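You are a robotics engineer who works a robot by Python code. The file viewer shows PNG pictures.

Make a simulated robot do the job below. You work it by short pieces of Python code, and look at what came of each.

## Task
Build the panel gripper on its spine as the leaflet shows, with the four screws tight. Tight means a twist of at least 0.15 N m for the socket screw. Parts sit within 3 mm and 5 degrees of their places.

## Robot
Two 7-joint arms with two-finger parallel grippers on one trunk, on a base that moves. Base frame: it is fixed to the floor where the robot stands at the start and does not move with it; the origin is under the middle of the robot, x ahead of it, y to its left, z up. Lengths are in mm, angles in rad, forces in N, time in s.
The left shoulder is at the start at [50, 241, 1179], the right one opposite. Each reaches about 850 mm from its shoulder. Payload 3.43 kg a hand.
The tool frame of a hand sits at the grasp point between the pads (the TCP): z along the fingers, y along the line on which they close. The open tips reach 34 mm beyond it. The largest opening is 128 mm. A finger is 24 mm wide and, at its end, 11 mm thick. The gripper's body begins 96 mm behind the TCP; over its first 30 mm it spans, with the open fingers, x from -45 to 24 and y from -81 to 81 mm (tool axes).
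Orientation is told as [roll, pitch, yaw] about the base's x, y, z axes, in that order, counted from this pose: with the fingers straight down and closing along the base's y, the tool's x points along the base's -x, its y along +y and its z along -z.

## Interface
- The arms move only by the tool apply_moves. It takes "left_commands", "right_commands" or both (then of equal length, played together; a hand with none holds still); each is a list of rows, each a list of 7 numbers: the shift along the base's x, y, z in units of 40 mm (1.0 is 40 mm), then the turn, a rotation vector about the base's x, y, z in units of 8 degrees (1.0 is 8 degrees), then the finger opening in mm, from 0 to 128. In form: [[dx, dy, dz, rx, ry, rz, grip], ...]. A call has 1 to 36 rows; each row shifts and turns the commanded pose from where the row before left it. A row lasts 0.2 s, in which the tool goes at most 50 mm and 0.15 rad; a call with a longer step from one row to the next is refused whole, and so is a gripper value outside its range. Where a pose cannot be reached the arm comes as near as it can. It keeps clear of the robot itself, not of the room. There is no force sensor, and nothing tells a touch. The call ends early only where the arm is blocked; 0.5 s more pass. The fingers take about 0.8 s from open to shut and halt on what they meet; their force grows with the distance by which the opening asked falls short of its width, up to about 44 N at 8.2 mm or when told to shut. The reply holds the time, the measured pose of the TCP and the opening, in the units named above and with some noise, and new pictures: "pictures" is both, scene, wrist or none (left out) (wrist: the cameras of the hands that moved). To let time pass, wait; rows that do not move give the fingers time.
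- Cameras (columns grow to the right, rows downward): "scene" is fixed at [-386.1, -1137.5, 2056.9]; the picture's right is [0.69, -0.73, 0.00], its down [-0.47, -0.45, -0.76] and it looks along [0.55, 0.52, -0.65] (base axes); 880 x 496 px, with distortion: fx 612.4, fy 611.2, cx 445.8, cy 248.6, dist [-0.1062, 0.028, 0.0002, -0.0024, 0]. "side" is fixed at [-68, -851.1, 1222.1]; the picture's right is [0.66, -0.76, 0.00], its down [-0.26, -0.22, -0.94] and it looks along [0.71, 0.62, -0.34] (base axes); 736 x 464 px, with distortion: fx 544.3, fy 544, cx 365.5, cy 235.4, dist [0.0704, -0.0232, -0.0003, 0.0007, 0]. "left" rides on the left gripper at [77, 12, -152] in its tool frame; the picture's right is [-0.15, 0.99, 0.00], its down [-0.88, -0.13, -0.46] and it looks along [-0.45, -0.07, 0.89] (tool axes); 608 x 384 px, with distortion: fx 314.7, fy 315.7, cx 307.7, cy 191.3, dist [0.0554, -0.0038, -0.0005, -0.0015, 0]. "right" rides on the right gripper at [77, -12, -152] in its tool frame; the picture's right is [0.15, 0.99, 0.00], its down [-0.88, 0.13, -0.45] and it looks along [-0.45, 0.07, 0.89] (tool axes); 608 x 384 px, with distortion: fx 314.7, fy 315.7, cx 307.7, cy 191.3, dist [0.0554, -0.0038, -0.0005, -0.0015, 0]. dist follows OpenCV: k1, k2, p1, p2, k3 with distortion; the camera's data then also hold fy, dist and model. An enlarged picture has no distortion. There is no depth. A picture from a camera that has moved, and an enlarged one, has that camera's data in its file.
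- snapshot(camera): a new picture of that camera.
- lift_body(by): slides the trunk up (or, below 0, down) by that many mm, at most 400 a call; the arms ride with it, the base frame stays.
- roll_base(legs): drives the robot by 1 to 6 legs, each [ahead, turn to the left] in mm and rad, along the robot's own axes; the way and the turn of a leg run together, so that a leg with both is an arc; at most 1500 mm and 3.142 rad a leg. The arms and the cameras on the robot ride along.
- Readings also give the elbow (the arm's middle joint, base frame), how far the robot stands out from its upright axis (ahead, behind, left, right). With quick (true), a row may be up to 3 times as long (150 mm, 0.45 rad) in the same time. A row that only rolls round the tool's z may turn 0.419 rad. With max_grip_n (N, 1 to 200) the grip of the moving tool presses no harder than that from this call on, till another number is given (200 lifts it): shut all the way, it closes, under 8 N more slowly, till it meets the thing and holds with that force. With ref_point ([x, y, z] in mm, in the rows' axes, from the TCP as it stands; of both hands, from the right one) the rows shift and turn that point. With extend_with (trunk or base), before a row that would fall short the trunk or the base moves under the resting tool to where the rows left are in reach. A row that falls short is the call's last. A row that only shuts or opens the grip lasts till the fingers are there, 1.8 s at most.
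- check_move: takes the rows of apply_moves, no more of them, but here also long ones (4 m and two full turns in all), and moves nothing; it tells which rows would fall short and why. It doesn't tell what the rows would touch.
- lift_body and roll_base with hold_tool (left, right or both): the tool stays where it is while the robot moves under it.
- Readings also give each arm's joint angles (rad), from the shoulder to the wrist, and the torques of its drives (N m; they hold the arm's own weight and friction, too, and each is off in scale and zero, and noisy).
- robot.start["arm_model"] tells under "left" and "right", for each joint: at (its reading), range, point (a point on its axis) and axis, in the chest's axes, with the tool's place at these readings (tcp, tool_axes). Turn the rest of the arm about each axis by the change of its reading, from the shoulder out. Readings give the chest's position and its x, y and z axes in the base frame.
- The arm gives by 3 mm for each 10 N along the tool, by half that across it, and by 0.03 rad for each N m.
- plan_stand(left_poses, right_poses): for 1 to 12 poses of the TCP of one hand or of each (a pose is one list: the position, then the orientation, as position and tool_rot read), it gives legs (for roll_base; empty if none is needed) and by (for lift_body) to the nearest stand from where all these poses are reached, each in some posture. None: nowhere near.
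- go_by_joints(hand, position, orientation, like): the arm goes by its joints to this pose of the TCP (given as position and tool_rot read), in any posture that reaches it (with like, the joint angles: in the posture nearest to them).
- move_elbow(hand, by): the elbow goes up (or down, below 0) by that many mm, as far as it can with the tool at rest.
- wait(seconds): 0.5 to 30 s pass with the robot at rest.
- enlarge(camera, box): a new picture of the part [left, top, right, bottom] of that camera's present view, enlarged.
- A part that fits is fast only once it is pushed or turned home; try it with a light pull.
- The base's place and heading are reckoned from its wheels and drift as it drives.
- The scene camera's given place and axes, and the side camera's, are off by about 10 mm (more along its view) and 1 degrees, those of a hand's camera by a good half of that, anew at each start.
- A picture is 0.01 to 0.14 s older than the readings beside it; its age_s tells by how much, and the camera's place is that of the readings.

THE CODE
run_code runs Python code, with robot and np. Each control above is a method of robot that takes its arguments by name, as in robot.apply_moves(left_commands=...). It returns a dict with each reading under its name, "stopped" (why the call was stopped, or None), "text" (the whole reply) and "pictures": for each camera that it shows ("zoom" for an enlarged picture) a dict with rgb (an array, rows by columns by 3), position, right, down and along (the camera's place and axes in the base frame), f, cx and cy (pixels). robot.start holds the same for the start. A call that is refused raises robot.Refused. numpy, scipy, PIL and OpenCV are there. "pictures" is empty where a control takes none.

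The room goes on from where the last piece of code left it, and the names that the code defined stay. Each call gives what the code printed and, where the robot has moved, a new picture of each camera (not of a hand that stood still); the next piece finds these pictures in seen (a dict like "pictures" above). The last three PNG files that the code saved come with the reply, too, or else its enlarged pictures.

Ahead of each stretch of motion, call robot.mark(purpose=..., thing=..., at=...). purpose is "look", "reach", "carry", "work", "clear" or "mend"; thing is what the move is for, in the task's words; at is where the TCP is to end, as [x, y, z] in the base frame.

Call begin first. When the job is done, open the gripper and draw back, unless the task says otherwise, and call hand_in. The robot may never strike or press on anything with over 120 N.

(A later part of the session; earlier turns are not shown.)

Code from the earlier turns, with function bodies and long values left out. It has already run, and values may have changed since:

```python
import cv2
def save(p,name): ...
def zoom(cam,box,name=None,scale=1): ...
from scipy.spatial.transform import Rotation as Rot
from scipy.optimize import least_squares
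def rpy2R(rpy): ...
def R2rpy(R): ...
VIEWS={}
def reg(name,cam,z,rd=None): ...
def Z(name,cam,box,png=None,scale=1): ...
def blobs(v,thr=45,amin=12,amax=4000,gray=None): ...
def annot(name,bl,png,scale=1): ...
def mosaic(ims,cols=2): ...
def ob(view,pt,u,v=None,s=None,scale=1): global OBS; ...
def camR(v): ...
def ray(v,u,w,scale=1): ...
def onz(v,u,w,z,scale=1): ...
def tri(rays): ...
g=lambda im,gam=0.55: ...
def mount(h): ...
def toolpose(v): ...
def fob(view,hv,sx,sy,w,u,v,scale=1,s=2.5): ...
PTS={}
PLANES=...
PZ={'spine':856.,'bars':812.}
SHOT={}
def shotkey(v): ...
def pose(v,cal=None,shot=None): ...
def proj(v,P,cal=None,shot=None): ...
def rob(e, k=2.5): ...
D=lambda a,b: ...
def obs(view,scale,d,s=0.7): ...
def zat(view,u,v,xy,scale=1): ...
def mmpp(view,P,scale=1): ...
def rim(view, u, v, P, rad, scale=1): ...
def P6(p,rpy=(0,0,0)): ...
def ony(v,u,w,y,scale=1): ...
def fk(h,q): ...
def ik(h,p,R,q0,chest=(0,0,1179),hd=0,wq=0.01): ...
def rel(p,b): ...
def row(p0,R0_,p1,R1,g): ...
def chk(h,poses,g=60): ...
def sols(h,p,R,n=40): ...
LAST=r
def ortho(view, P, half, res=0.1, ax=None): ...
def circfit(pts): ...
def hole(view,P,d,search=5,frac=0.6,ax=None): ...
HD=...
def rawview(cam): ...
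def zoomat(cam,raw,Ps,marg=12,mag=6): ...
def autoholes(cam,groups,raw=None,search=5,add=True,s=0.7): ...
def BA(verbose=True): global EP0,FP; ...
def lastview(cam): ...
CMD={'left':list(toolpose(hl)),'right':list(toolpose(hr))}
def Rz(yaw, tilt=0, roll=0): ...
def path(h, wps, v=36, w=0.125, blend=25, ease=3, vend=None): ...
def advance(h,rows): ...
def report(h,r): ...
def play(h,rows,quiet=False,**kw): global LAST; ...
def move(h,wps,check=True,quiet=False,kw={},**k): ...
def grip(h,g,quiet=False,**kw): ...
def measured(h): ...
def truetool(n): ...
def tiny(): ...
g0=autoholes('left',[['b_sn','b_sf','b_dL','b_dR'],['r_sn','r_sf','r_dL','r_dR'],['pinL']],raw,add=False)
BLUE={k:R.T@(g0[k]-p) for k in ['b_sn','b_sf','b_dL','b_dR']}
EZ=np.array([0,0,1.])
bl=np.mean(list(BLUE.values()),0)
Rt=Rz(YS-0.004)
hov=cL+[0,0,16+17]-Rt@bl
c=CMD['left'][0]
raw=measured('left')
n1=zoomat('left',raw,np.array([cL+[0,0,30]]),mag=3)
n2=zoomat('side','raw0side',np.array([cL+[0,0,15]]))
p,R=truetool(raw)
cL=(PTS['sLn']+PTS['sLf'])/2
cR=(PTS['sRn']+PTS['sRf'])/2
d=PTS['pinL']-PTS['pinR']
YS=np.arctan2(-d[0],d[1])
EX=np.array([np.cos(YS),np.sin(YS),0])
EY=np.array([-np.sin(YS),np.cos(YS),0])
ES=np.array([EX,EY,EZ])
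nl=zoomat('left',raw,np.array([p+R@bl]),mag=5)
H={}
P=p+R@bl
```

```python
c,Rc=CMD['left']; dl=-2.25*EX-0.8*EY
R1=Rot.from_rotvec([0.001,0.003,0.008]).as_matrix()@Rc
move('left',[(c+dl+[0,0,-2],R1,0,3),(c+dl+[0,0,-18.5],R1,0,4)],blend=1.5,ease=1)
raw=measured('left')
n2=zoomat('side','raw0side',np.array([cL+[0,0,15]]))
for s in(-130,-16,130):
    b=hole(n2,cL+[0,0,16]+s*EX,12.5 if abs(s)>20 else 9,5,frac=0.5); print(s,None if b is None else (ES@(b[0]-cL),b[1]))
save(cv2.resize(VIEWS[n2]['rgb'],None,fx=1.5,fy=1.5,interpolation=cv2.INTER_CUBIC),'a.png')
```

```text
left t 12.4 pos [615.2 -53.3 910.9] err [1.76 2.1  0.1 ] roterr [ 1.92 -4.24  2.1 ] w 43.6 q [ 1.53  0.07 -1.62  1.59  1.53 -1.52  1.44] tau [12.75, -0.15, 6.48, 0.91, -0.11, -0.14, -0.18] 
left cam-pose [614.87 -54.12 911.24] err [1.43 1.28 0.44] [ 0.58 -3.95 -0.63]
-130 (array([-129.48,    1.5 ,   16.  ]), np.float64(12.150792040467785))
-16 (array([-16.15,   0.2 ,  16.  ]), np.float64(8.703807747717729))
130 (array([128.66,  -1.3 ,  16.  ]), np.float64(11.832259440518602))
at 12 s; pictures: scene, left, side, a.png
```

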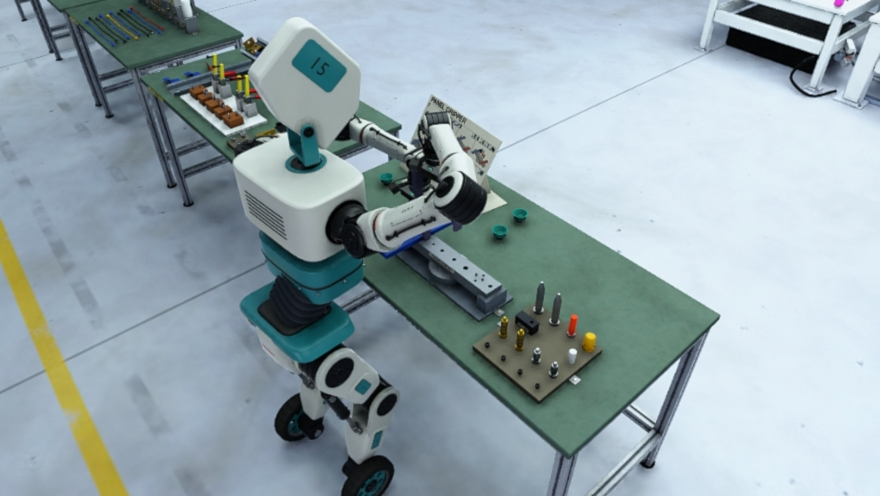

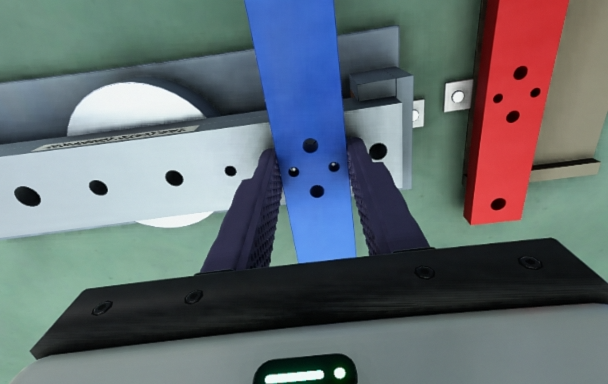

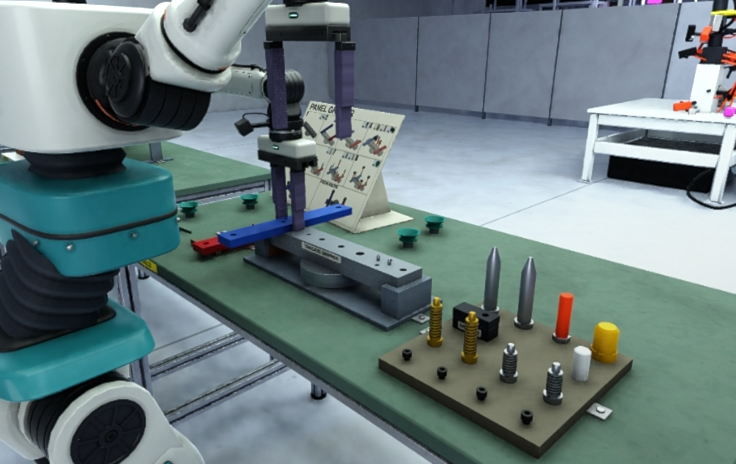

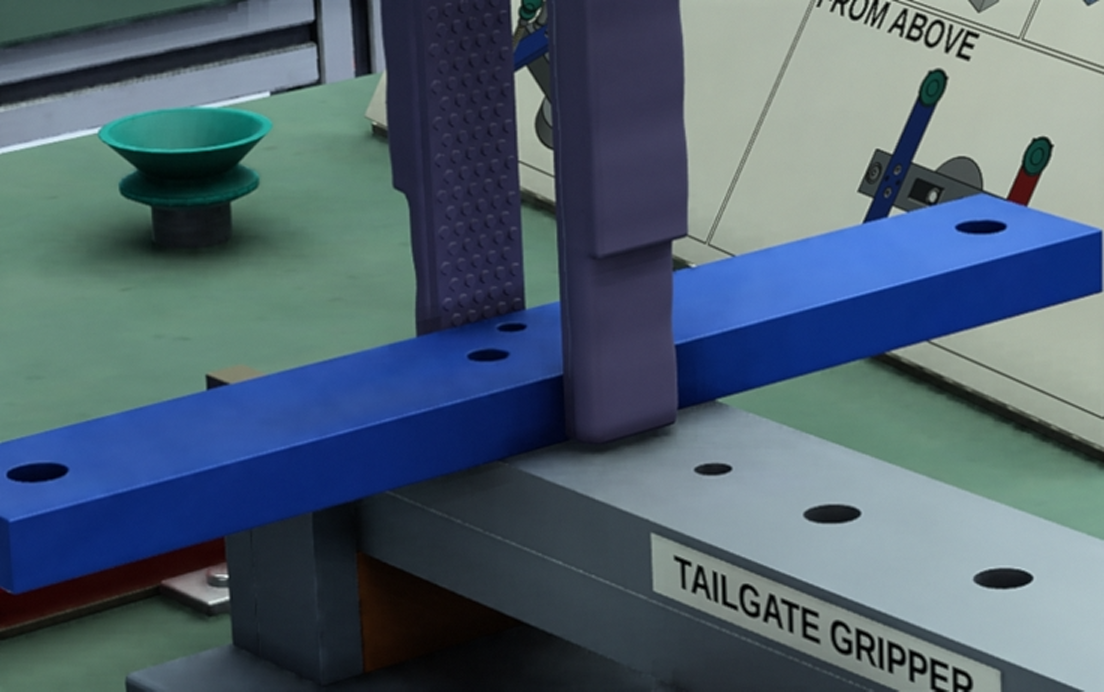

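```python
c,Rc=CMD['left']
robot.mark(purpose='work',thing='blue bar',at=[float(x) for x in c+[0,0,-1]])
play('left',[[0,0,-1.5/40,0,0,0,0],[0,0,-1.5/40,0,0,0,0],[0,0,0,0,0,0,0],[0,0,2.5/40,0,0,0,0]])
robot.mark(purpose='clear',thing='blue bar',at=[655,375,980])
grip('left',58,True)
c,Rc=CMD['left']
move('left',[(c+[0,0,25],None,58,16),([c[0],c[1],990],None,58,30),([655,375,980],Rz(YS),72,40)],blend=[5,45])
PTS['b_dL']=PTS['b_dL']
rc=(PTS['r_sn']+PTS['r_sf']+PTS['r_dL']+PTS['r_dR'])/4; d=PTS['r_far']-PTS['r_near']; yr=np.arctan2(d[1],d[0]); print(rc,yr)
ch=np.array([218.5,0,1179]); q1,e=ik('right',(rc[0],rc[1],1000),Rz(yr),np.array([1.9,0.0,-1.9,1.5,-1.4,1.3,-1.5]),ch,0); print(q1,e,fk('right',q1)[2][3])
qr=np.array(LAST['right_joint angles'])
for s in np.linspace(0,1,11):
    t,T,P,A=fk('right',qr+(q1-qr)*s); print(round(s,1),t+ch,T[:,2],P[3]+ch)
n2=zoomat('side','raw0side',np.array([cL+[0,0,15]]))
for s in(-130,-16,16,130):
    b=hole(n2,cL+[0,0,16]+s*EX,12.5 if abs(s)>20 else 9,5,frac=0.5); print(s,None if b is None else (ES@(b[0]-cL),b[1]))
tiny()
```

```text
left t 13.4 pos [615.1 -53.2 910.9] err [1.66 2.2  0.6 ] roterr [-0.32 -7.07  0.1 ] w 43.6 q [ 1.53  0.07 -1.62  1.59  1.52 -1.52  1.44] tau [12.93, -0.29, 5.81, 1.07, 0.43, -0.68, -0.26] 
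left t 18.5 pos [655.4 376.  978.5] err [ 0.4  1.  -1.5] roterr [ 1.82 -2.17 -1.86] w 71.6 q [ 1.59  1.22 -1.48  1.8   1.6  -1.67  0.5 ] tau [9.31, 0.02, 6.69, 0.36, 0.1, -0.2, -0.26] 
[619.73 101.04 827.73] -0.08619717865146226
[ 1.89 -0.1  -1.75  1.39 -1.21  1.43 -1.62] 0.003122515220851674 [ 342.2  -191.54   93.37]
0.0 [ 506.85 -236.54 1129.35] [ 0.  0. -1.] [ 328.51 -478.73 1370.  ]
0.1 [ 535.68 -277.02 1142.09] [ 0.09  0.22 -0.97] [ 288.61 -519.93 1314.63]
0.2 [ 560.14 -303.23 1136.27] [ 0.16  0.44 -0.88] [ 275.26 -544.62 1245.16]
0.3 [ 587.51 -301.79 1117.32] [ 0.17  0.62 -0.76] [ 291.94 -550.91 1175.02]
0.4 [ 617.79 -265.93 1096.62] [ 0.12  0.76 -0.64] [ 335.64 -538.27 1117.92]
0.5 [ 642.7  -198.38 1083.34] [-0.01  0.83 -0.56] [ 397.53 -507.6  1084.78]
0.6 [ 651.52 -111.29 1077.73] [-0.16  0.82 -0.55] [ 464.93 -461.13 1081.27]
0.7 [ 640.42  -22.76 1071.18] [-0.29  0.72 -0.63] [ 524.21 -402.17 1106.75]
0.8 [ 618.45   48.8  1053.84] [-0.33  0.54 -0.78] [ 563.78 -334.73 1154.6 ]
0.9 [ 605.21   90.81 1025.15] [-0.24  0.28 -0.93] [ 576.47 -263.11 1214.  ]
1.0 [ 619.73  101.04 1000.  ] [ 0.  0. -1.] [ 560.7  -191.54 1272.37]
-130 (array([-130.28,    0.09,   16.  ]), np.float64(11.964264403782389))
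-16 (array([-16.53,  -0.28,  16.  ]), np.float64(8.665813931331213))
16 (array([15.46, -0.32, 16.  ]), np.float64(8.747034516350823))
130 (array([129.25,  -0.57,  16.  ]), np.float64(11.92277526903073))
at 19 s; pictures: scene, left, side
```

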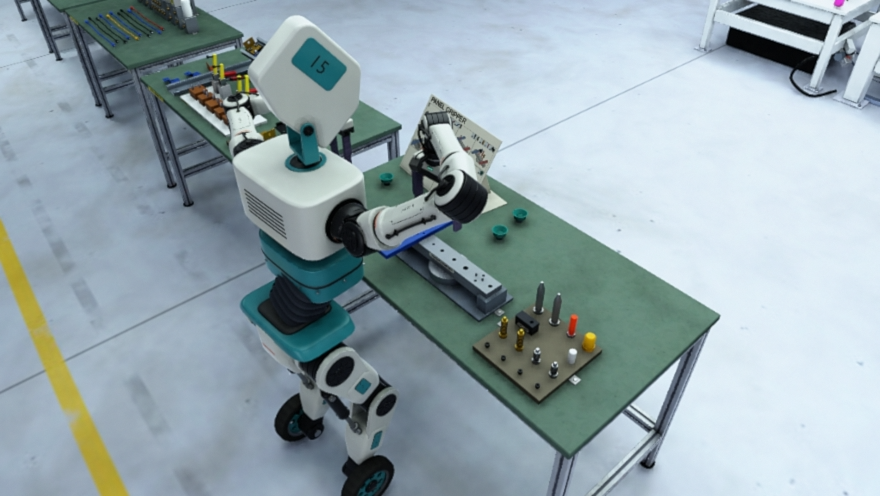

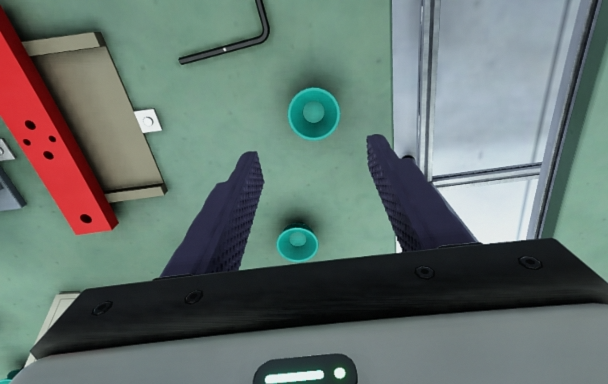

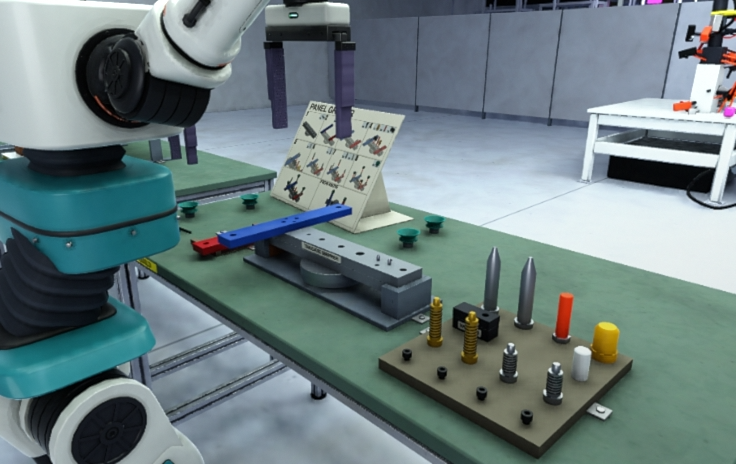

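```python
robot.mark(purpose='reach',thing='red bar',at=[float(rc[0]),float(rc[1]),849])
r=robot.go_by_joints(hand='right',position=[float(rc[0]),float(rc[1]),1000.],orientation=[0.,0.,float(yr)],like=[float(x) for x in q1]); LAST=r
CMD['right']=[np.array([rc[0],rc[1],1000.]),Rz(yr)]; report('right',r)
if not r['stopped']:
    move('right',[([rc[0],rc[1],930],None,62,30),([rc[0],rc[1],880],None,60,20)])
    raw=measured('right'); _=autoholes('right',[['r_sn','r_sf','r_dL','r_dR'],['r_near'],['pinL']],raw)
tiny()
```

```text
Traceback (most recent call last):
  File "code33", line 3, in <module>
    r=robot.go_by_joints(hand='right',position=[float(rc[0]),float(rc[1]),1000.],orientation=[0.,0.,float(yr)],like=[float(x) for x in q1]); LAST=r
Refused: it found no way there; nothing moved
at 19 s; pictures: scene, side
```

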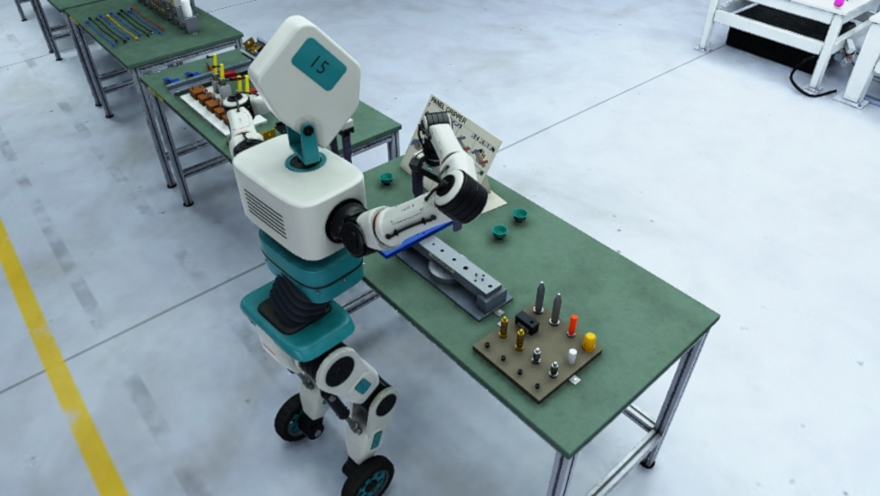

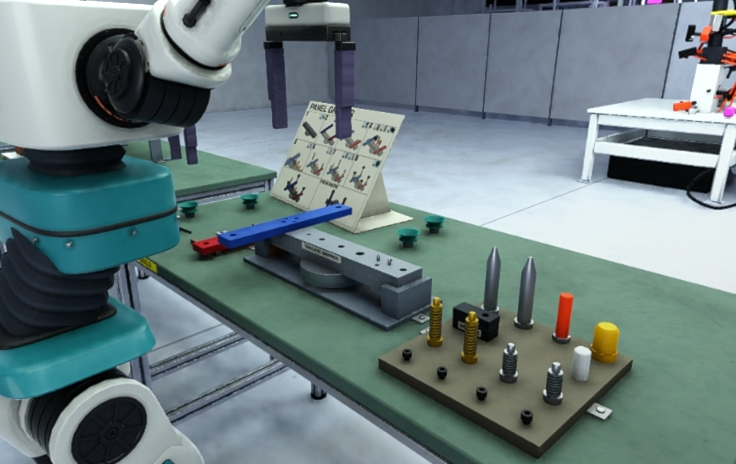

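```python
done=False
for tp in [(610,20,1020),(600,-60,1040),(590,-130,1060),(570,-200,1080),(540,-230,1100)]:
    for seed in ([1.9,0.3,-1.9,1.7,-1.4,1.3,-1.7],[1.6,0.3,-1.6,1.7,-1.5,1.5,-1.7],[2.3,0.3,-2.2,1.7,-1.2,1.2,-1.7]):
        q1,e=ik('right',tp,Rz(yr),np.array(seed),ch,0)
        try:
            r=robot.go_by_joints(hand='right',position=[float(x) for x in tp],orientation=[0.,0.,float(yr)],like=[float(x) for x in q1]); done=True; break
        except robot.Refused as ex: print(tp,q1,ex)
    if done: break
if done:
    LAST=r; CMD['right']=[np.array(tp,float),Rz(yr)]; print(tp,q1); report('right',r); print(r['right_elbow'],r['chest position'])
```

```text
(610, 20, 1020) [ 1.97  0.17 -1.76  1.68 -1.19  1.41 -1.61] it found no way there; nothing moved
(610, 20, 1020) [ 1.75  0.18 -1.52  1.68 -1.39  1.63 -1.55] it found no way there; nothing moved
(610, 20, 1020) [ 2.18  0.1  -1.99  1.68 -0.97  1.22 -1.72] it found no way there; nothing moved
(600, -60, 1040) [ 2.04  0.42 -1.77  1.89 -1.17  1.44 -1.66] it found no way there; nothing moved
(600, -60, 1040) [ 1.78  0.44 -1.49  1.89 -1.33  1.67 -1.59] it found no way there; nothing moved
(600, -60, 1040) [ 2.27  0.35 -2.04  1.89 -0.97  1.24 -1.78] it found no way there; nothing moved
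(590, -130, 1060) [ 2.1   0.65 -1.78  2.02 -1.14  1.51 -1.75] it found no way there; nothing moved
(590, -130, 1060) [ 1.82  0.67 -1.45  2.02 -1.28  1.73 -1.67]
right t 22.6 pos [ 589.7 -130.  1058.7] err [-0.3  0.  -1.3] roterr [-1.08 -0.91 -2.8 ] w 128.0 q [ 1.77  0.66 -1.4   2.02 -1.3   1.76 -1.66] tau [11.16, 0.01, 4.86, -1.76, -0.03, 0.07, -0.04] 
[518.1, -415.3, 1233.2] [219.1, 0.9, 1179.0]
at 23 s; pictures: scene, right, side
```

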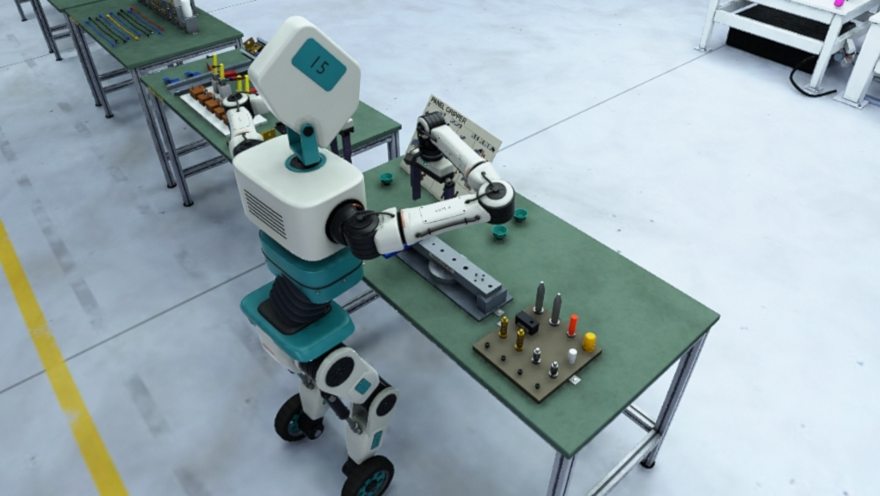

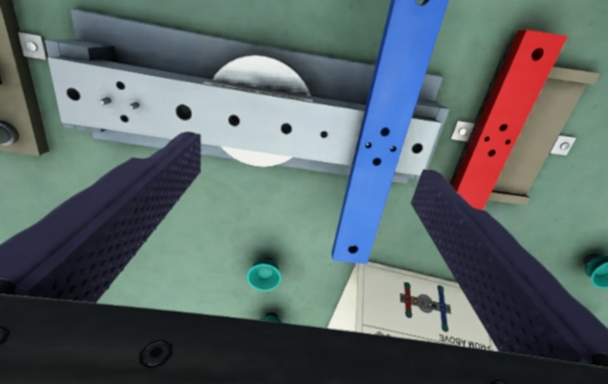

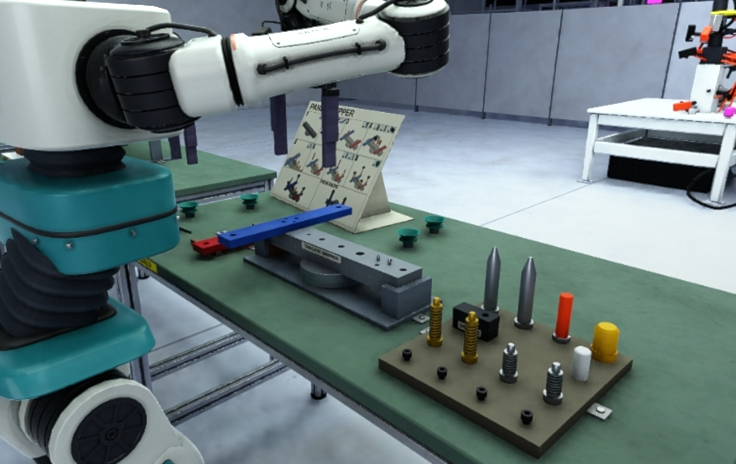

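```python
for k,s,dd in [('B_sn',-16,9.2),('B_sf',16,9.2),('B_near',-130,12.3),('B_far',130,12.3)]:
    PTS[k]=cL+s*EX+[0,0,16]; HD[k]=dd
PLANES['top']=['B_sn','B_sf','B_near','B_far']; PZ['top']=float(cL[2]+16)
raw=measured('right'); _=autoholes('right',[['pinR','sRn','sRf'],['hyel','hred'],['vh','vk'],['B_sn','B_sf','pinL'],['B_far'],['r_sn','r_sf','r_dL','r_dR'],['r_near']],raw)
_=autoholes('side',[['B_sn','B_sf'],['B_near'],['B_far']],'raw0side',s=1.0)
rawl=measured('left'); _=autoholes('left',[['r_sn','r_sf','r_dL','r_dR'],['r_far']],rawl)
sd=BA()
rc=(PTS['r_sn']+PTS['r_sf']+PTS['r_dL']+PTS['r_dR'])/4; d=PTS['r_far']-PTS['r_near']; yr=np.arctan2(d[1],d[0]); print(rc,yr)
move('right',[([rc[0],rc[1],975],Rz(yr+0.002),62,36),([rc[0],rc[1],880],None,60,24)],blend=55)
raw=measured('right'); _=autoholes('right',[['r_sn','r_sf','r_dL','r_dR'],['r_near'],['pinL','B_sn','B_sf']],raw)
tiny()
```

```text
right cam-pose [ 589.63 -130.38 1062.33] err [-0.37 -0.38  2.33] [ 0.33  0.91 -1.58]
right pinR -
right sRn [ 1.6  -4.63  0.  ] d8.31 e0.03
right sRf -
right hyel [ 1.58 -3.58  0.  ] d16.31 e0.04
right hred [ 1.33 -2.91  0.  ] d12.25 e0.04
right vh [ 1.03 -2.4   0.  ] d12.21 e0.04
right vk [ 0.81 -2.14  0.  ] d8.21 e0.03
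right B_sn [ 0.1 -1.6  0. ] d9.49 e0.05
right B_sf [ 0.21 -1.49  0.  ] d9.48 e0.05
right pinL [ 0.22 -2.01  0.  ] d12.14 e0.04
right B_far [ 0.92 -1.02  0.  ] d12.55 e0.13
right r_sn [-0.22 -3.41  0.  ] d9.31 e0.06
right r_sf [-0.17 -3.2   0.  ] d9.33 e0.05
right r_dL [-0.3  -3.45  0.  ] d6.75 e0.04
right r_dR [-0.14 -3.22  0.  ] d6.79 e0.05
right r_near [-0.06 -3.95  0.  ] d12.44 e0.06
side B_sn [-0.4  0.   0. ] d8.93 e0.11
side B_sf [-0.48 -0.05  0.  ] d9.08 e0.17
side B_near [-0.09  0.4   0.  ] d12.22 e0.10
side B_far [-0.86 -0.34  0.  ] d12.17 e0.15
left cam-pose [655.59 376.52 978.78] err [ 0.59  1.52 -1.22] [ 2.67 -1.74 -2.23]
left r_sn [-0.35  2.18  0.  ] d9.31 e0.06
left r_sf [-0.34  2.14  0.  ] d9.34 e0.04
left r_dL [-0.37  2.13  0.  ] d6.77 e0.05
left r_dR [-0.37  2.18  0.  ] d6.75 e0.05
left r_far [-0.5   2.08  0.  ] d12.53 e0.05
cost 51.7 n 561 FP [11.77  0.72 34.01] EP0 [-2.57  0.69  0.5 ] {'spine': 875.82, 'bars': 827.77, 'scr': 829.33, 'tray': 816.12, 'cups': 833.73, 'valve': 850.43, 'top': 891.62}
scene [-4.49  4.59 -4.52] [ 0.73 -0.47 -0.25] sd [3.04 3.12 3.29] [0.1  0.1  0.09]
side [-5.78 -2.48 -4.06] [0.57 0.17 0.02] sd [1.41 1.05 1.83] [0.05 0.08 0.05]
left [ -3.31   3.03 -12.55] [-0.82 -0.31 -0.24] sd [0.32 0.49 0.77] [0.1  0.08 0.07]
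right [-2.05 -1.95 13.26] [ 0.25  0.21 -0.76] sd [0.33 0.48 0.78] [0.1  0.08 0.07]
[619.62 101.36 827.76] -0.08443115989600565
right t 25.9 pos [620.3 101.7 881.3] err [0.68 0.34 1.3 ] roterr [ 0.91 -1.08  0.43] w 60.6 q [ 1.49 -0.09 -1.69  1.39 -1.63  1.45 -1.57] tau [13.33, -0.37, 5.51, 0.27, 0.03, 0.05, 0.02] 
right cam-pose [620.64 100.64 880.4 ] err [ 1.02 -0.71  0.4 ] [-0.47  1.31  0.35]
right r_sn [-0.09 -0.12  0.  ] d9.45 e0.06
right r_sf [-0.16 -0.07  0.  ] d9.69 e0.03
right r_dL [-0.08 -0.13  0.  ] d7.03 e0.04
right r_dR [-0.09 -0.07  0.  ] d7.13 e0.03
right pinL [-0.28  0.34  0.  ] d12.13 e0.03
at 26 s; pictures: scene, right, side
```

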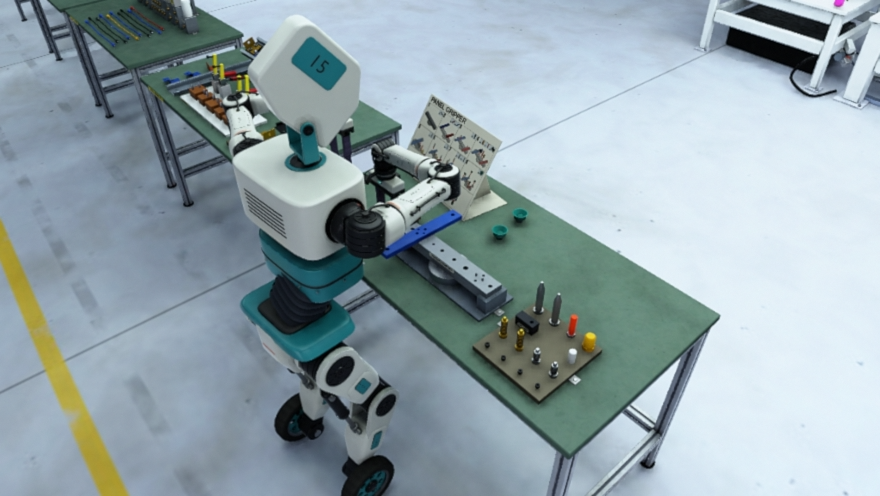

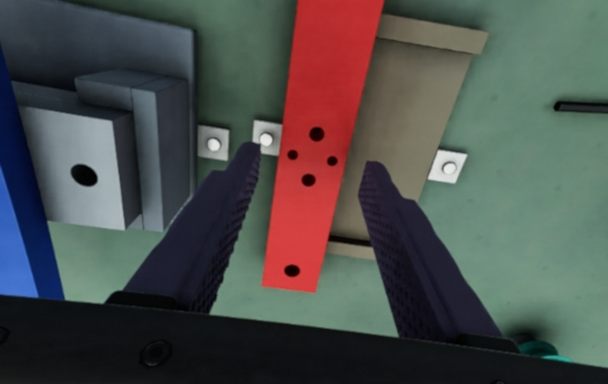

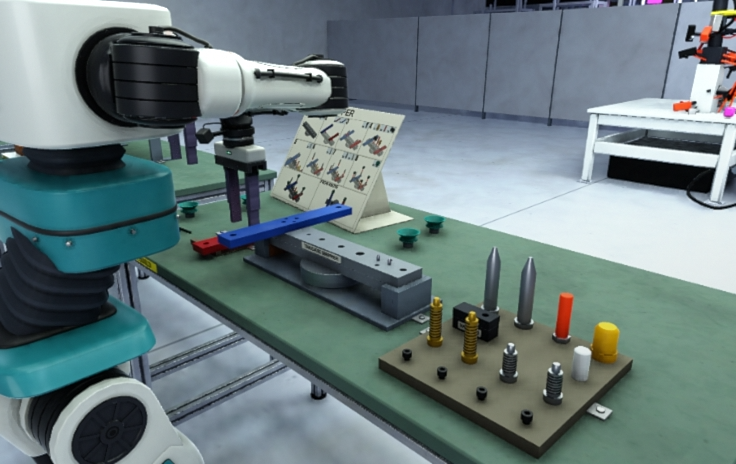

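```python
SS=np.array([1.0,1.0,1.0,0.002,0.002,0.002])
SHOTINFO={}
def measured(h,quiet=False):
    n=rawview(h); p,R=toolpose(n)
    SHOTINFO[shotkey(VIEWS[n])]=dict(view=n,pos=np.array(LAST[h+'_position']),R=rpy2R(LAST[h+'_tool_rot']),q=np.array(LAST[h+'_joint angles']),cmd=[CMD[h][0].copy(),CMD[h][1].copy()],chest=LAST['chest position'])
    if not quiet: print(h,'cam-pose',p,'err',p-CMD[h][0],1000*Rot.from_matrix(R@CMD[h][1].T).as_rotvec())
    return n
def spineframe():
    global cL,cR,YS,EX,EY,ES
    cL=(PTS['sLn']+PTS['sLf'])/2; cR=(PTS['sRn']+PTS['sRf'])/2
    d=PTS['pinL']-PTS['pinR']; YS=np.arctan2(-d[0],d[1]); EX=np.array([np.cos(YS),np.sin(YS),0]); EY=np.array([-np.sin(YS),np.cos(YS),0]); ES=np.array([EX,EY,EZ])
raw=measured('right',True)
sd=BA(False); spineframe(); p,R=truetool(raw); rc=(PTS['r_sn']+PTS['r_sf']+PTS['r_dL']+PTS['r_dR'])/4
dlt=np.array([rc[0],rc[1],PZ['bars']-13+34])-p; print(p,dlt)
c=CMD['right'][0]
move('right',[(c+[dlt[0],dlt[1],-12],None,58),(c+dlt,None,56)],v=12,blend=8)
grip('right',0)
raw=measured('right'); g0=autoholes('right',[['r_sn','r_sf','r_dL','r_dR']],raw,add=False)
p,R=toolpose(raw); RED={k:R.T@(g0[k]-p) for k in g0}; print(RED); rl=np.mean(list(RED.values()),0)
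Rt=Rz(YS); hov=cR+[0,0,16+17]-Rt@rl
robot.mark(purpose='carry',thing='red bar',at=[float(hov[0]),float(hov[1]),float(hov[2]-17)])
c=CMD['right'][0]
move('right',[(c+[0,0,20],None,0,14),([c[0],c[1],hov[2]+32],None,0,26),(hov+[0,0,32],Rt,0,34),(hov,Rt,0,14)],blend=[5,50,28])
raw=measured('right'); _=autoholes('right',[['pinR'],['hred','hyel'],['vk','vh']],raw)
sd=BA(False); spineframe(); p,R=truetool(raw); print('tool',p,R2rpy(R)*1000,YS*1000)
nl=zoomat('right',raw,np.array([p+R@rl]),mag=4); n2=zoomat('side','raw0side',np.array([cR+[0,0,25]-100*EX,cR+[0,0,25]+100*EX]))
for k in RED:
    P=p+R@RED[k]; a=hole(nl,P,HD[k],3)
    if a is None: continue
    print(k,'hand',ES@(a[0]-cR),a[1])
    b=hole(n2,P,HD[k],4,frac=0.5)
    if b is not None:
        X,e=tri([ray(nl,*proj(nl,a[0])),ray(n2,*proj(n2,b[0]))]); print('   side',ES@(b[0]-cR),b[1],'tri',ES@(X-cR),e)
for s in(-95,95):
    b=hole(n2,p+R@rl+s*EX,12.5,7,frac=0.5); print(s,None if b is None else (ES@(b[0]-cR),b[1]))
save(mosaic([VIEWS[nl]['rgb'],VIEWS[n2]['rgb']]),'a.png')
```

```text
[620.55 100.7  880.64] [ -1.     0.63 -32.03]
right t 27.1 pos [618.6 103.1 848. ] err [-0.02  1.11  0.03] roterr [ 0.91 -1.08 -1.57] w 56.4 q [ 1.44 -0.1  -1.74  1.36 -1.67  1.4  -1.58] tau [12.6, -0.99, 5.31, 0.34, -0.01, -0.05, 0.01] 
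right t 28.1 pos [618.6 102.9 847.9] err [-0.02  0.91 -0.07] roterr [-1.08 -0.91 -1.57] w 43.7 q [ 1.44 -0.1  -1.74  1.36 -1.67  1.4  -1.58] tau [12.63, -0.64, 5.69, 0.67, 0.08, -0.14, -0.08] 
right cam-pose [620.05 103.09 848.69] err [1.43 1.11 0.72] [-2.18 -1.32 -0.8 ]
right r_sn [1.29 1.36 0.  ] d9.52 e0.07
right r_sf [1.47 1.36 0.  ] d9.71 e0.04
right r_dL [1.47 1.43 0.  ] d7.24 e0.04
right r_dR [1.41 1.3  0.  ] d7.20 e0.03
{'r_sn': array([15.18, -0.28, 21.06]), 'r_sf': array([-16.95,  -0.31,  21.12]), 'r_dL': array([-1.  , 12.79, 21.06]), 'r_dR': array([ -0.89, -13.32,  21.11])}
right t 33.0 pos [ 594.6 -315.6  931.5] err [ 1.4  -1.98  1.74] roterr [-1.08 -0.91  3.06] w 43.7 q [ 1.55  1.26 -1.59  2.12 -1.6   1.54 -2.19] tau [9.37, 0.29, 6.33, -0.37, 0.1, 0.0, -0.06] 
right cam-pose [ 593.85 -313.97  932.14] err [ 0.64 -0.35  2.37] [-2.77 -0.67  2.21]
right pinR -
right hred [0.8  1.27 0.  ] d12.30 e0.03
right hyel [0.7 0.9 0. ] d16.28 e0.04
right vh [0.91 1.78 0.  ] d12.31 e0.04
tool [ 593.71 -314.22  931.17] [ -3.9   -0.57 -82.49] -85.05510134028128
r_sn hand [-15.57  -0.8   34.22] 9.507264421137913
   side [-14.61   0.26  34.22] 8.923979734719884 tri [-15.78  -0.85  34.82] [0.01, 0.01]
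r_dL hand [ 0.52 12.27 34.19] 7.171909550554791
   side [ 1.55 13.39 34.19] 6.525524216570282 tri [ 0.24 12.15 34.84] [0.03, 0.03]
r_dR hand [  0.54 -13.81  34.24] 7.17734440614204
-95 (array([-93.66,   0.56,  34.21]), np.float64(12.243325946860116))
95 (array([96.44, -0.06, 34.21]), np.float64(12.045902335163039))
at 33 s; pictures: scene, right, side, a.png
```

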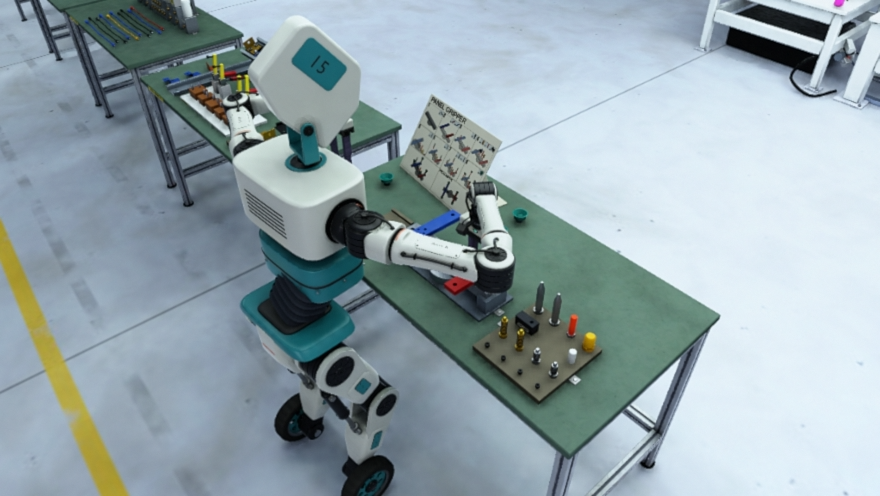

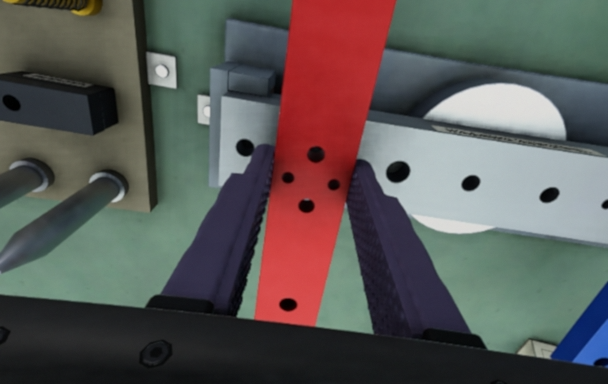

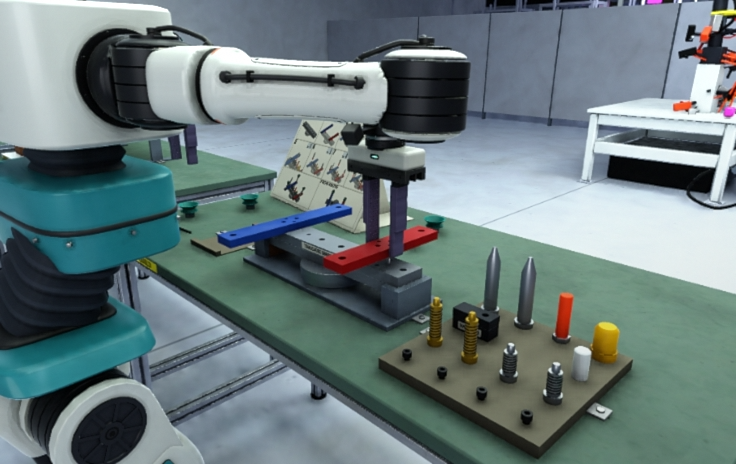

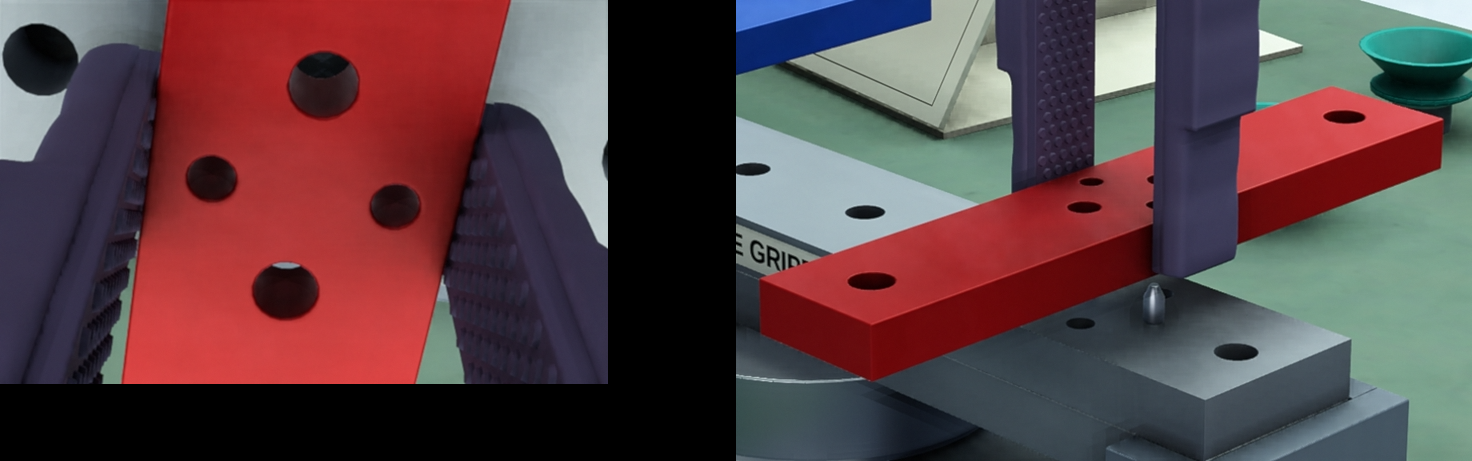

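```python
c,Rc=CMD['right']; dl=-0.25*EX+0.7*EY
R1=Rot.from_rotvec([0.002,0.0,0.001]).as_matrix()@Rc
move('right',[(c+dl+[0,0,-3],R1,0,3.5),(c+dl+[0,0,-22],R1,0,4)],blend=1.5,ease=1)
raw=measured('right')
n2=zoomat('side','raw0side',np.array([cR+[0,0,15]-100*EX,cR+[0,0,15]+100*EX]))
for s in(-95,-16,95):
    b=hole(n2,cR+[0,0,15.8]+s*EX,12.5 if abs(s)>20 else 9,5,frac=0.5); print(s,None if b is None else (ES@(b[0]-cR),b[1]))
save(VIEWS[n2]['rgb'],'a.png')
```

```text
right t 34.7 pos [ 594.1 -312.9  911.3] err [ 1.09 -0.    3.54] roterr [-3.08 -0.91  0.06] w 43.7 q [ 1.56  1.25 -1.66  2.12 -1.63  1.48 -2.19] tau [7.39, -0.04, 4.13, 0.1, -0.41, -0.36, 0.02] 
right cam-pose [ 592.98 -314.44  912.75] err [-0.03 -1.54  4.98] [-5.07  1.74  0.88]
-95 (array([-94.73,   0.33,  15.8 ]), np.float64(12.160922435309999))
-16 (array([-15.59,   0.22,  15.8 ]), np.float64(9.06108632039981))
95 (array([95.4 , -0.02, 15.8 ]), np.float64(12.082092376610248))
at 35 s; pictures: scene, right, side, a.png
```

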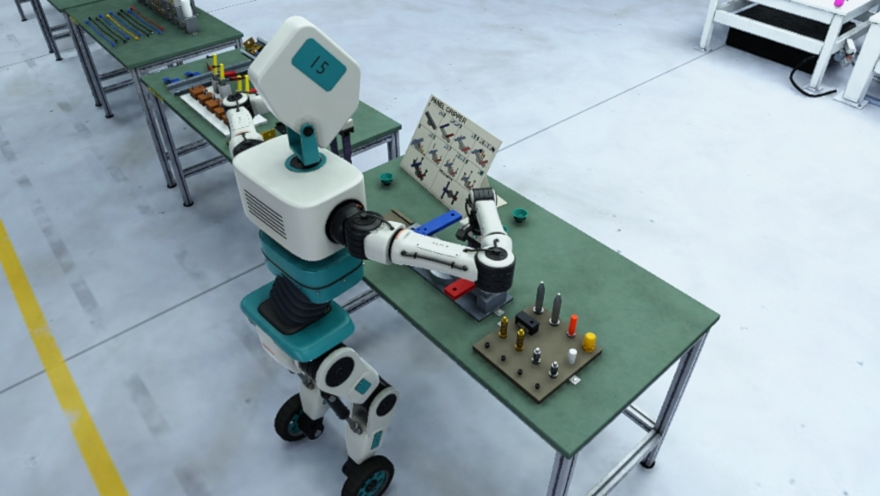

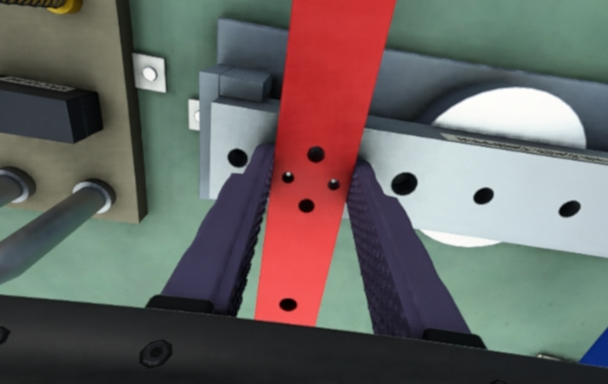

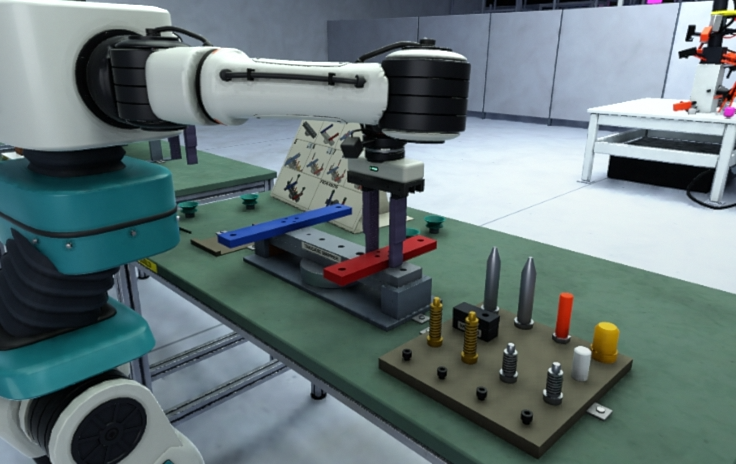

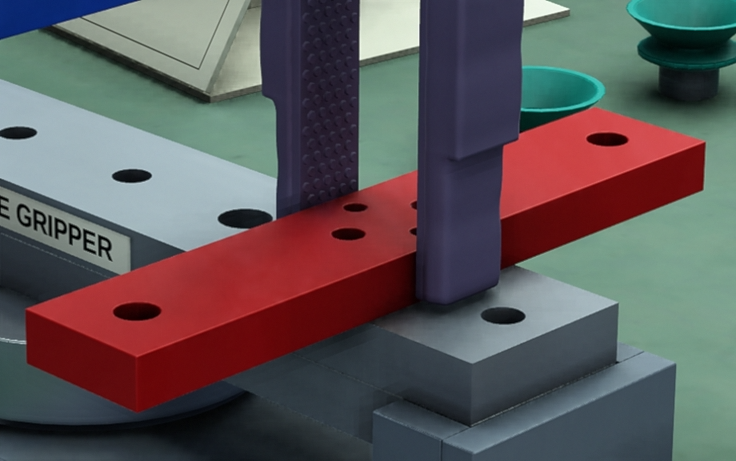

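```python
for k,s,dd in [('R_sn',-16,9.2),('R_sf',16,9.2),('R_near',-95,12.3),('R_far',95,12.3)]:
    PTS[k]=cR+s*EX+[0,0,15.8]; HD[k]=dd
PLANES['top']+=['R_sn','R_sf','R_near','R_far']
robot.mark(purpose='clear',thing='red bar',at=[593,-313,960])
play('right',[[0,0,2/40,0,0,0,0],[0,0,0,0,0,0,58]],True)
s1=PTS['scr1']; c=CMD['right'][0]
robot.mark(purpose='reach',thing='screw',at=[float(s1[0]),float(s1[1]),855])
YT=-0.9
move('right',[(c+[0,0,25],None,58,16),([c[0],c[1],975],None,58,28),([s1[0],s1[1],965],Rz(YT),30,32),([s1[0],s1[1],878],None,28,22)],blend=[5,30,40])
raw=measured('right')
_=autoholes('side',[['R_sn','R_sf'],['R_near'],['R_far']],'raw0side',s=1.0)
n1=zoomat('right',raw,s1,mag=5); n2=zoomat('side','raw0side',s1+[0,0,15],mag=6)
save(mosaic([VIEWS[n1]['rgb'],VIEWS[n2]['rgb']]),'a.png')
```

```text
right t 39.8 pos [ 457.  -468.3  878.5] err [ 1.33 -1.14  0.5 ] roterr [3.13 2.49 1.  ] w 27.3 q [ 1.58  1.96 -1.82  2.24 -1.72  1.39 -1.95] tau [0.7, -0.49, 4.55, 0.39, 0.07, 0.03, -0.01] 
right cam-pose [ 457.77 -468.9   879.65] err [ 2.1  -1.74  1.65] [2.17 4.08 0.29]
side R_sn [0.47 0.4  0.  ] d9.21 e0.11
side R_sf -
side R_near [0.34 0.5  0.  ] d12.37 e0.08
side R_far -
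at 40 s; pictures: scene, right, side, a.png
```

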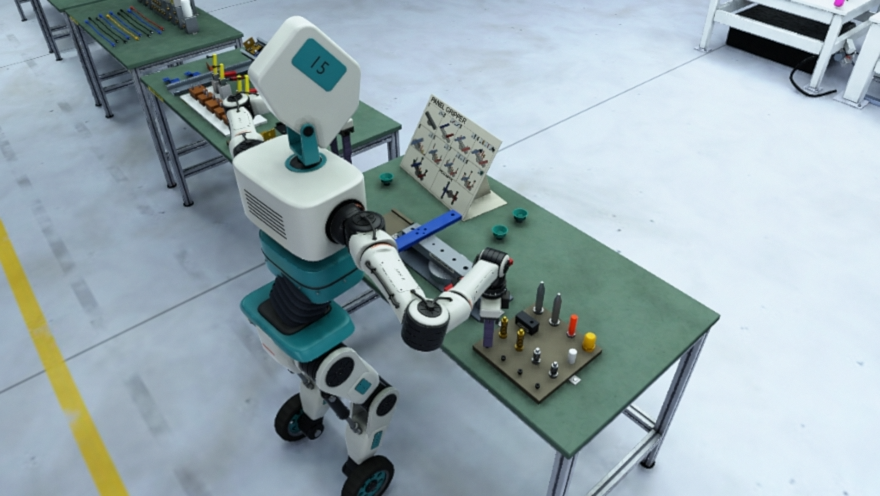

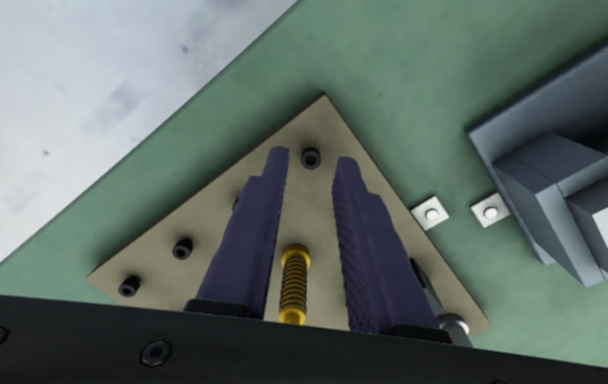

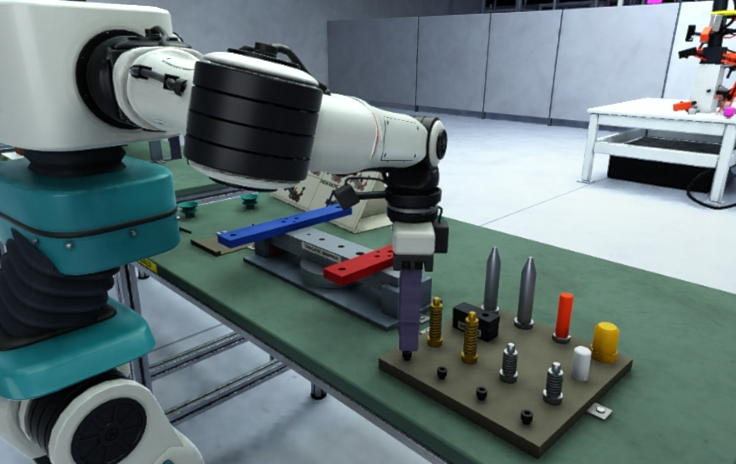

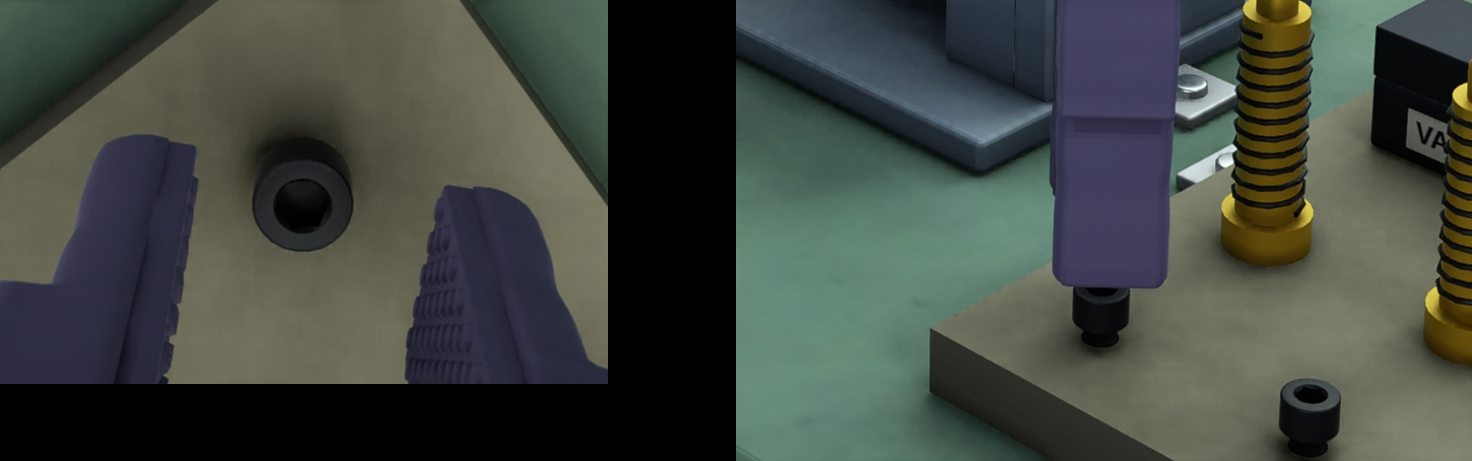

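```python
from scipy import ndimage as ndi
def ecirc(view,P,d,search=4,ax=None,dbg=None,angs=None,free=True):
    res=0.1; r=d/2/res; im,back=ortho(view,P,d/2+search+2,res,ax)
    f=cv2.GaussianBlur(np.sqrt(im.astype(np.float32)+4),(0,0),1.3)
    gx=cv2.Sobel(f,cv2.CV_32F,1,0,ksize=3); gy=cv2.Sobel(f,cv2.CV_32F,0,1,ksize=3)
    th=np.linspace(0,2*np.pi,120,endpoint=False) if angs is None else angs; cs,sn=np.cos(th),np.sin(th)
    c0=(np.array(im.shape[1::-1])-1)/2; S=int(search/res)
    off=np.arange(-S,S+1,1); OX,OY=np.meshgrid(off,off); sc=np.zeros(OX.shape)
    for a,b in zip(cs,sn):
        G=np.sqrt(((gx*a+gy*b)**2).sum(2)); G=np.minimum(G,3.0)
        sc+=G[np.round(c0[1]+OY+r*b).astype(int),np.round(c0[0]+OX+r*a).astype(int)]
    i=np.unravel_index(sc.argmax(),sc.shape); c=c0+[OX[i],OY[i]]; rr=r
    for it in range(2):
        pts=[];ws=[]; t=np.arange(-4,4.01,0.25)
        for a,b in zip(cs,sn):
            X=c[0]+(rr+t)*a; Y=c[1]+(rr+t)*b
            G=np.sqrt(sum(ndi.map_coordinates(gx[...,k]*a+gy[...,k]*b,[Y,X],order=1)**2 for k in range(3))); j=G.argmax()
            if 0<j<len(t)-1: pts.append((X[j],Y[j])); ws.append(min(G[j],3.0))
        pts=np.array(pts); ws=np.array(ws)/3
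        s=least_squares(lambda x:np.r_[ws*(np.linalg.norm(pts-x[:2],axis=1)-x[2]),(x[2]-r)*(0.3 if free else 30)],[*c,rr],loss='cauchy',f_scale=0.6); c=s.x[:2]; rr=s.x[2]
    e=np.abs(np.linalg.norm(pts-c,axis=1)-rr); q=float((ws*(e<1.0)).sum()/len(th))
    if dbg is not None:
        o=(255*(im/255.)**0.7).astype(np.uint8); o=cv2.resize(o,(300,300),interpolation=cv2.INTER_CUBIC); k=300/im.shape[0]
        for a,b in zip(cs[::4],sn[::4]): cv2.circle(o,(int(round((c[0]+rr*a+.5)*k-.5)),int(round((c[1]+rr*b+.5)*k-.5))),1,(255,0,0),-1)
        dbg.append(o)
    return back(*c),2*rr*res,q
CD={'scr1':12.8,'scr2':12.8,'scr3':12.8,'scr4':12.8}
def autocirc(cam,raw,names,dbg=None,add=True,search=4,s=1.0):
    H,W=VIEWS[raw]['rgb'].shape[:2]; out={}
    for p in names:
        u=proj(raw,PTS[p])
        if not(6<u[0]<W-6 and 6<u[1]<H-6): continue
        n=zoomat(cam,raw,PTS[p],mag=5); X,d,q=ecirc(n,PTS[p],CD[p],search,dbg=dbg); print(cam,p,X-PTS[p],'d%.2f q%.2f'%(d,q)); out[p]=X
        if add and q>0.35: ob(n,p,*proj(n,X),s)
    return out
dbg=[]; autocirc('right',raw,['scr1','scr3','scr4'],dbg)
n3=zoomat('right',raw,PTS['trayNL'],mag=5); print(proj(n3,PTS['trayNL']))
save(mosaic([mosaic(dbg,3),VIEWS[n3]['rgb']]),'a.png')
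```

```text
right scr1 [ 1.45 -1.74  0.  ] d12.72 q0.61
right scr3 [ 1.31 -1.82  0.  ] d12.77 q0.70
right scr4 [ 1.18 -1.62  0.  ] d12.81 q0.72
[304.12 189.22]
at 40 s; pictures: a.png
```

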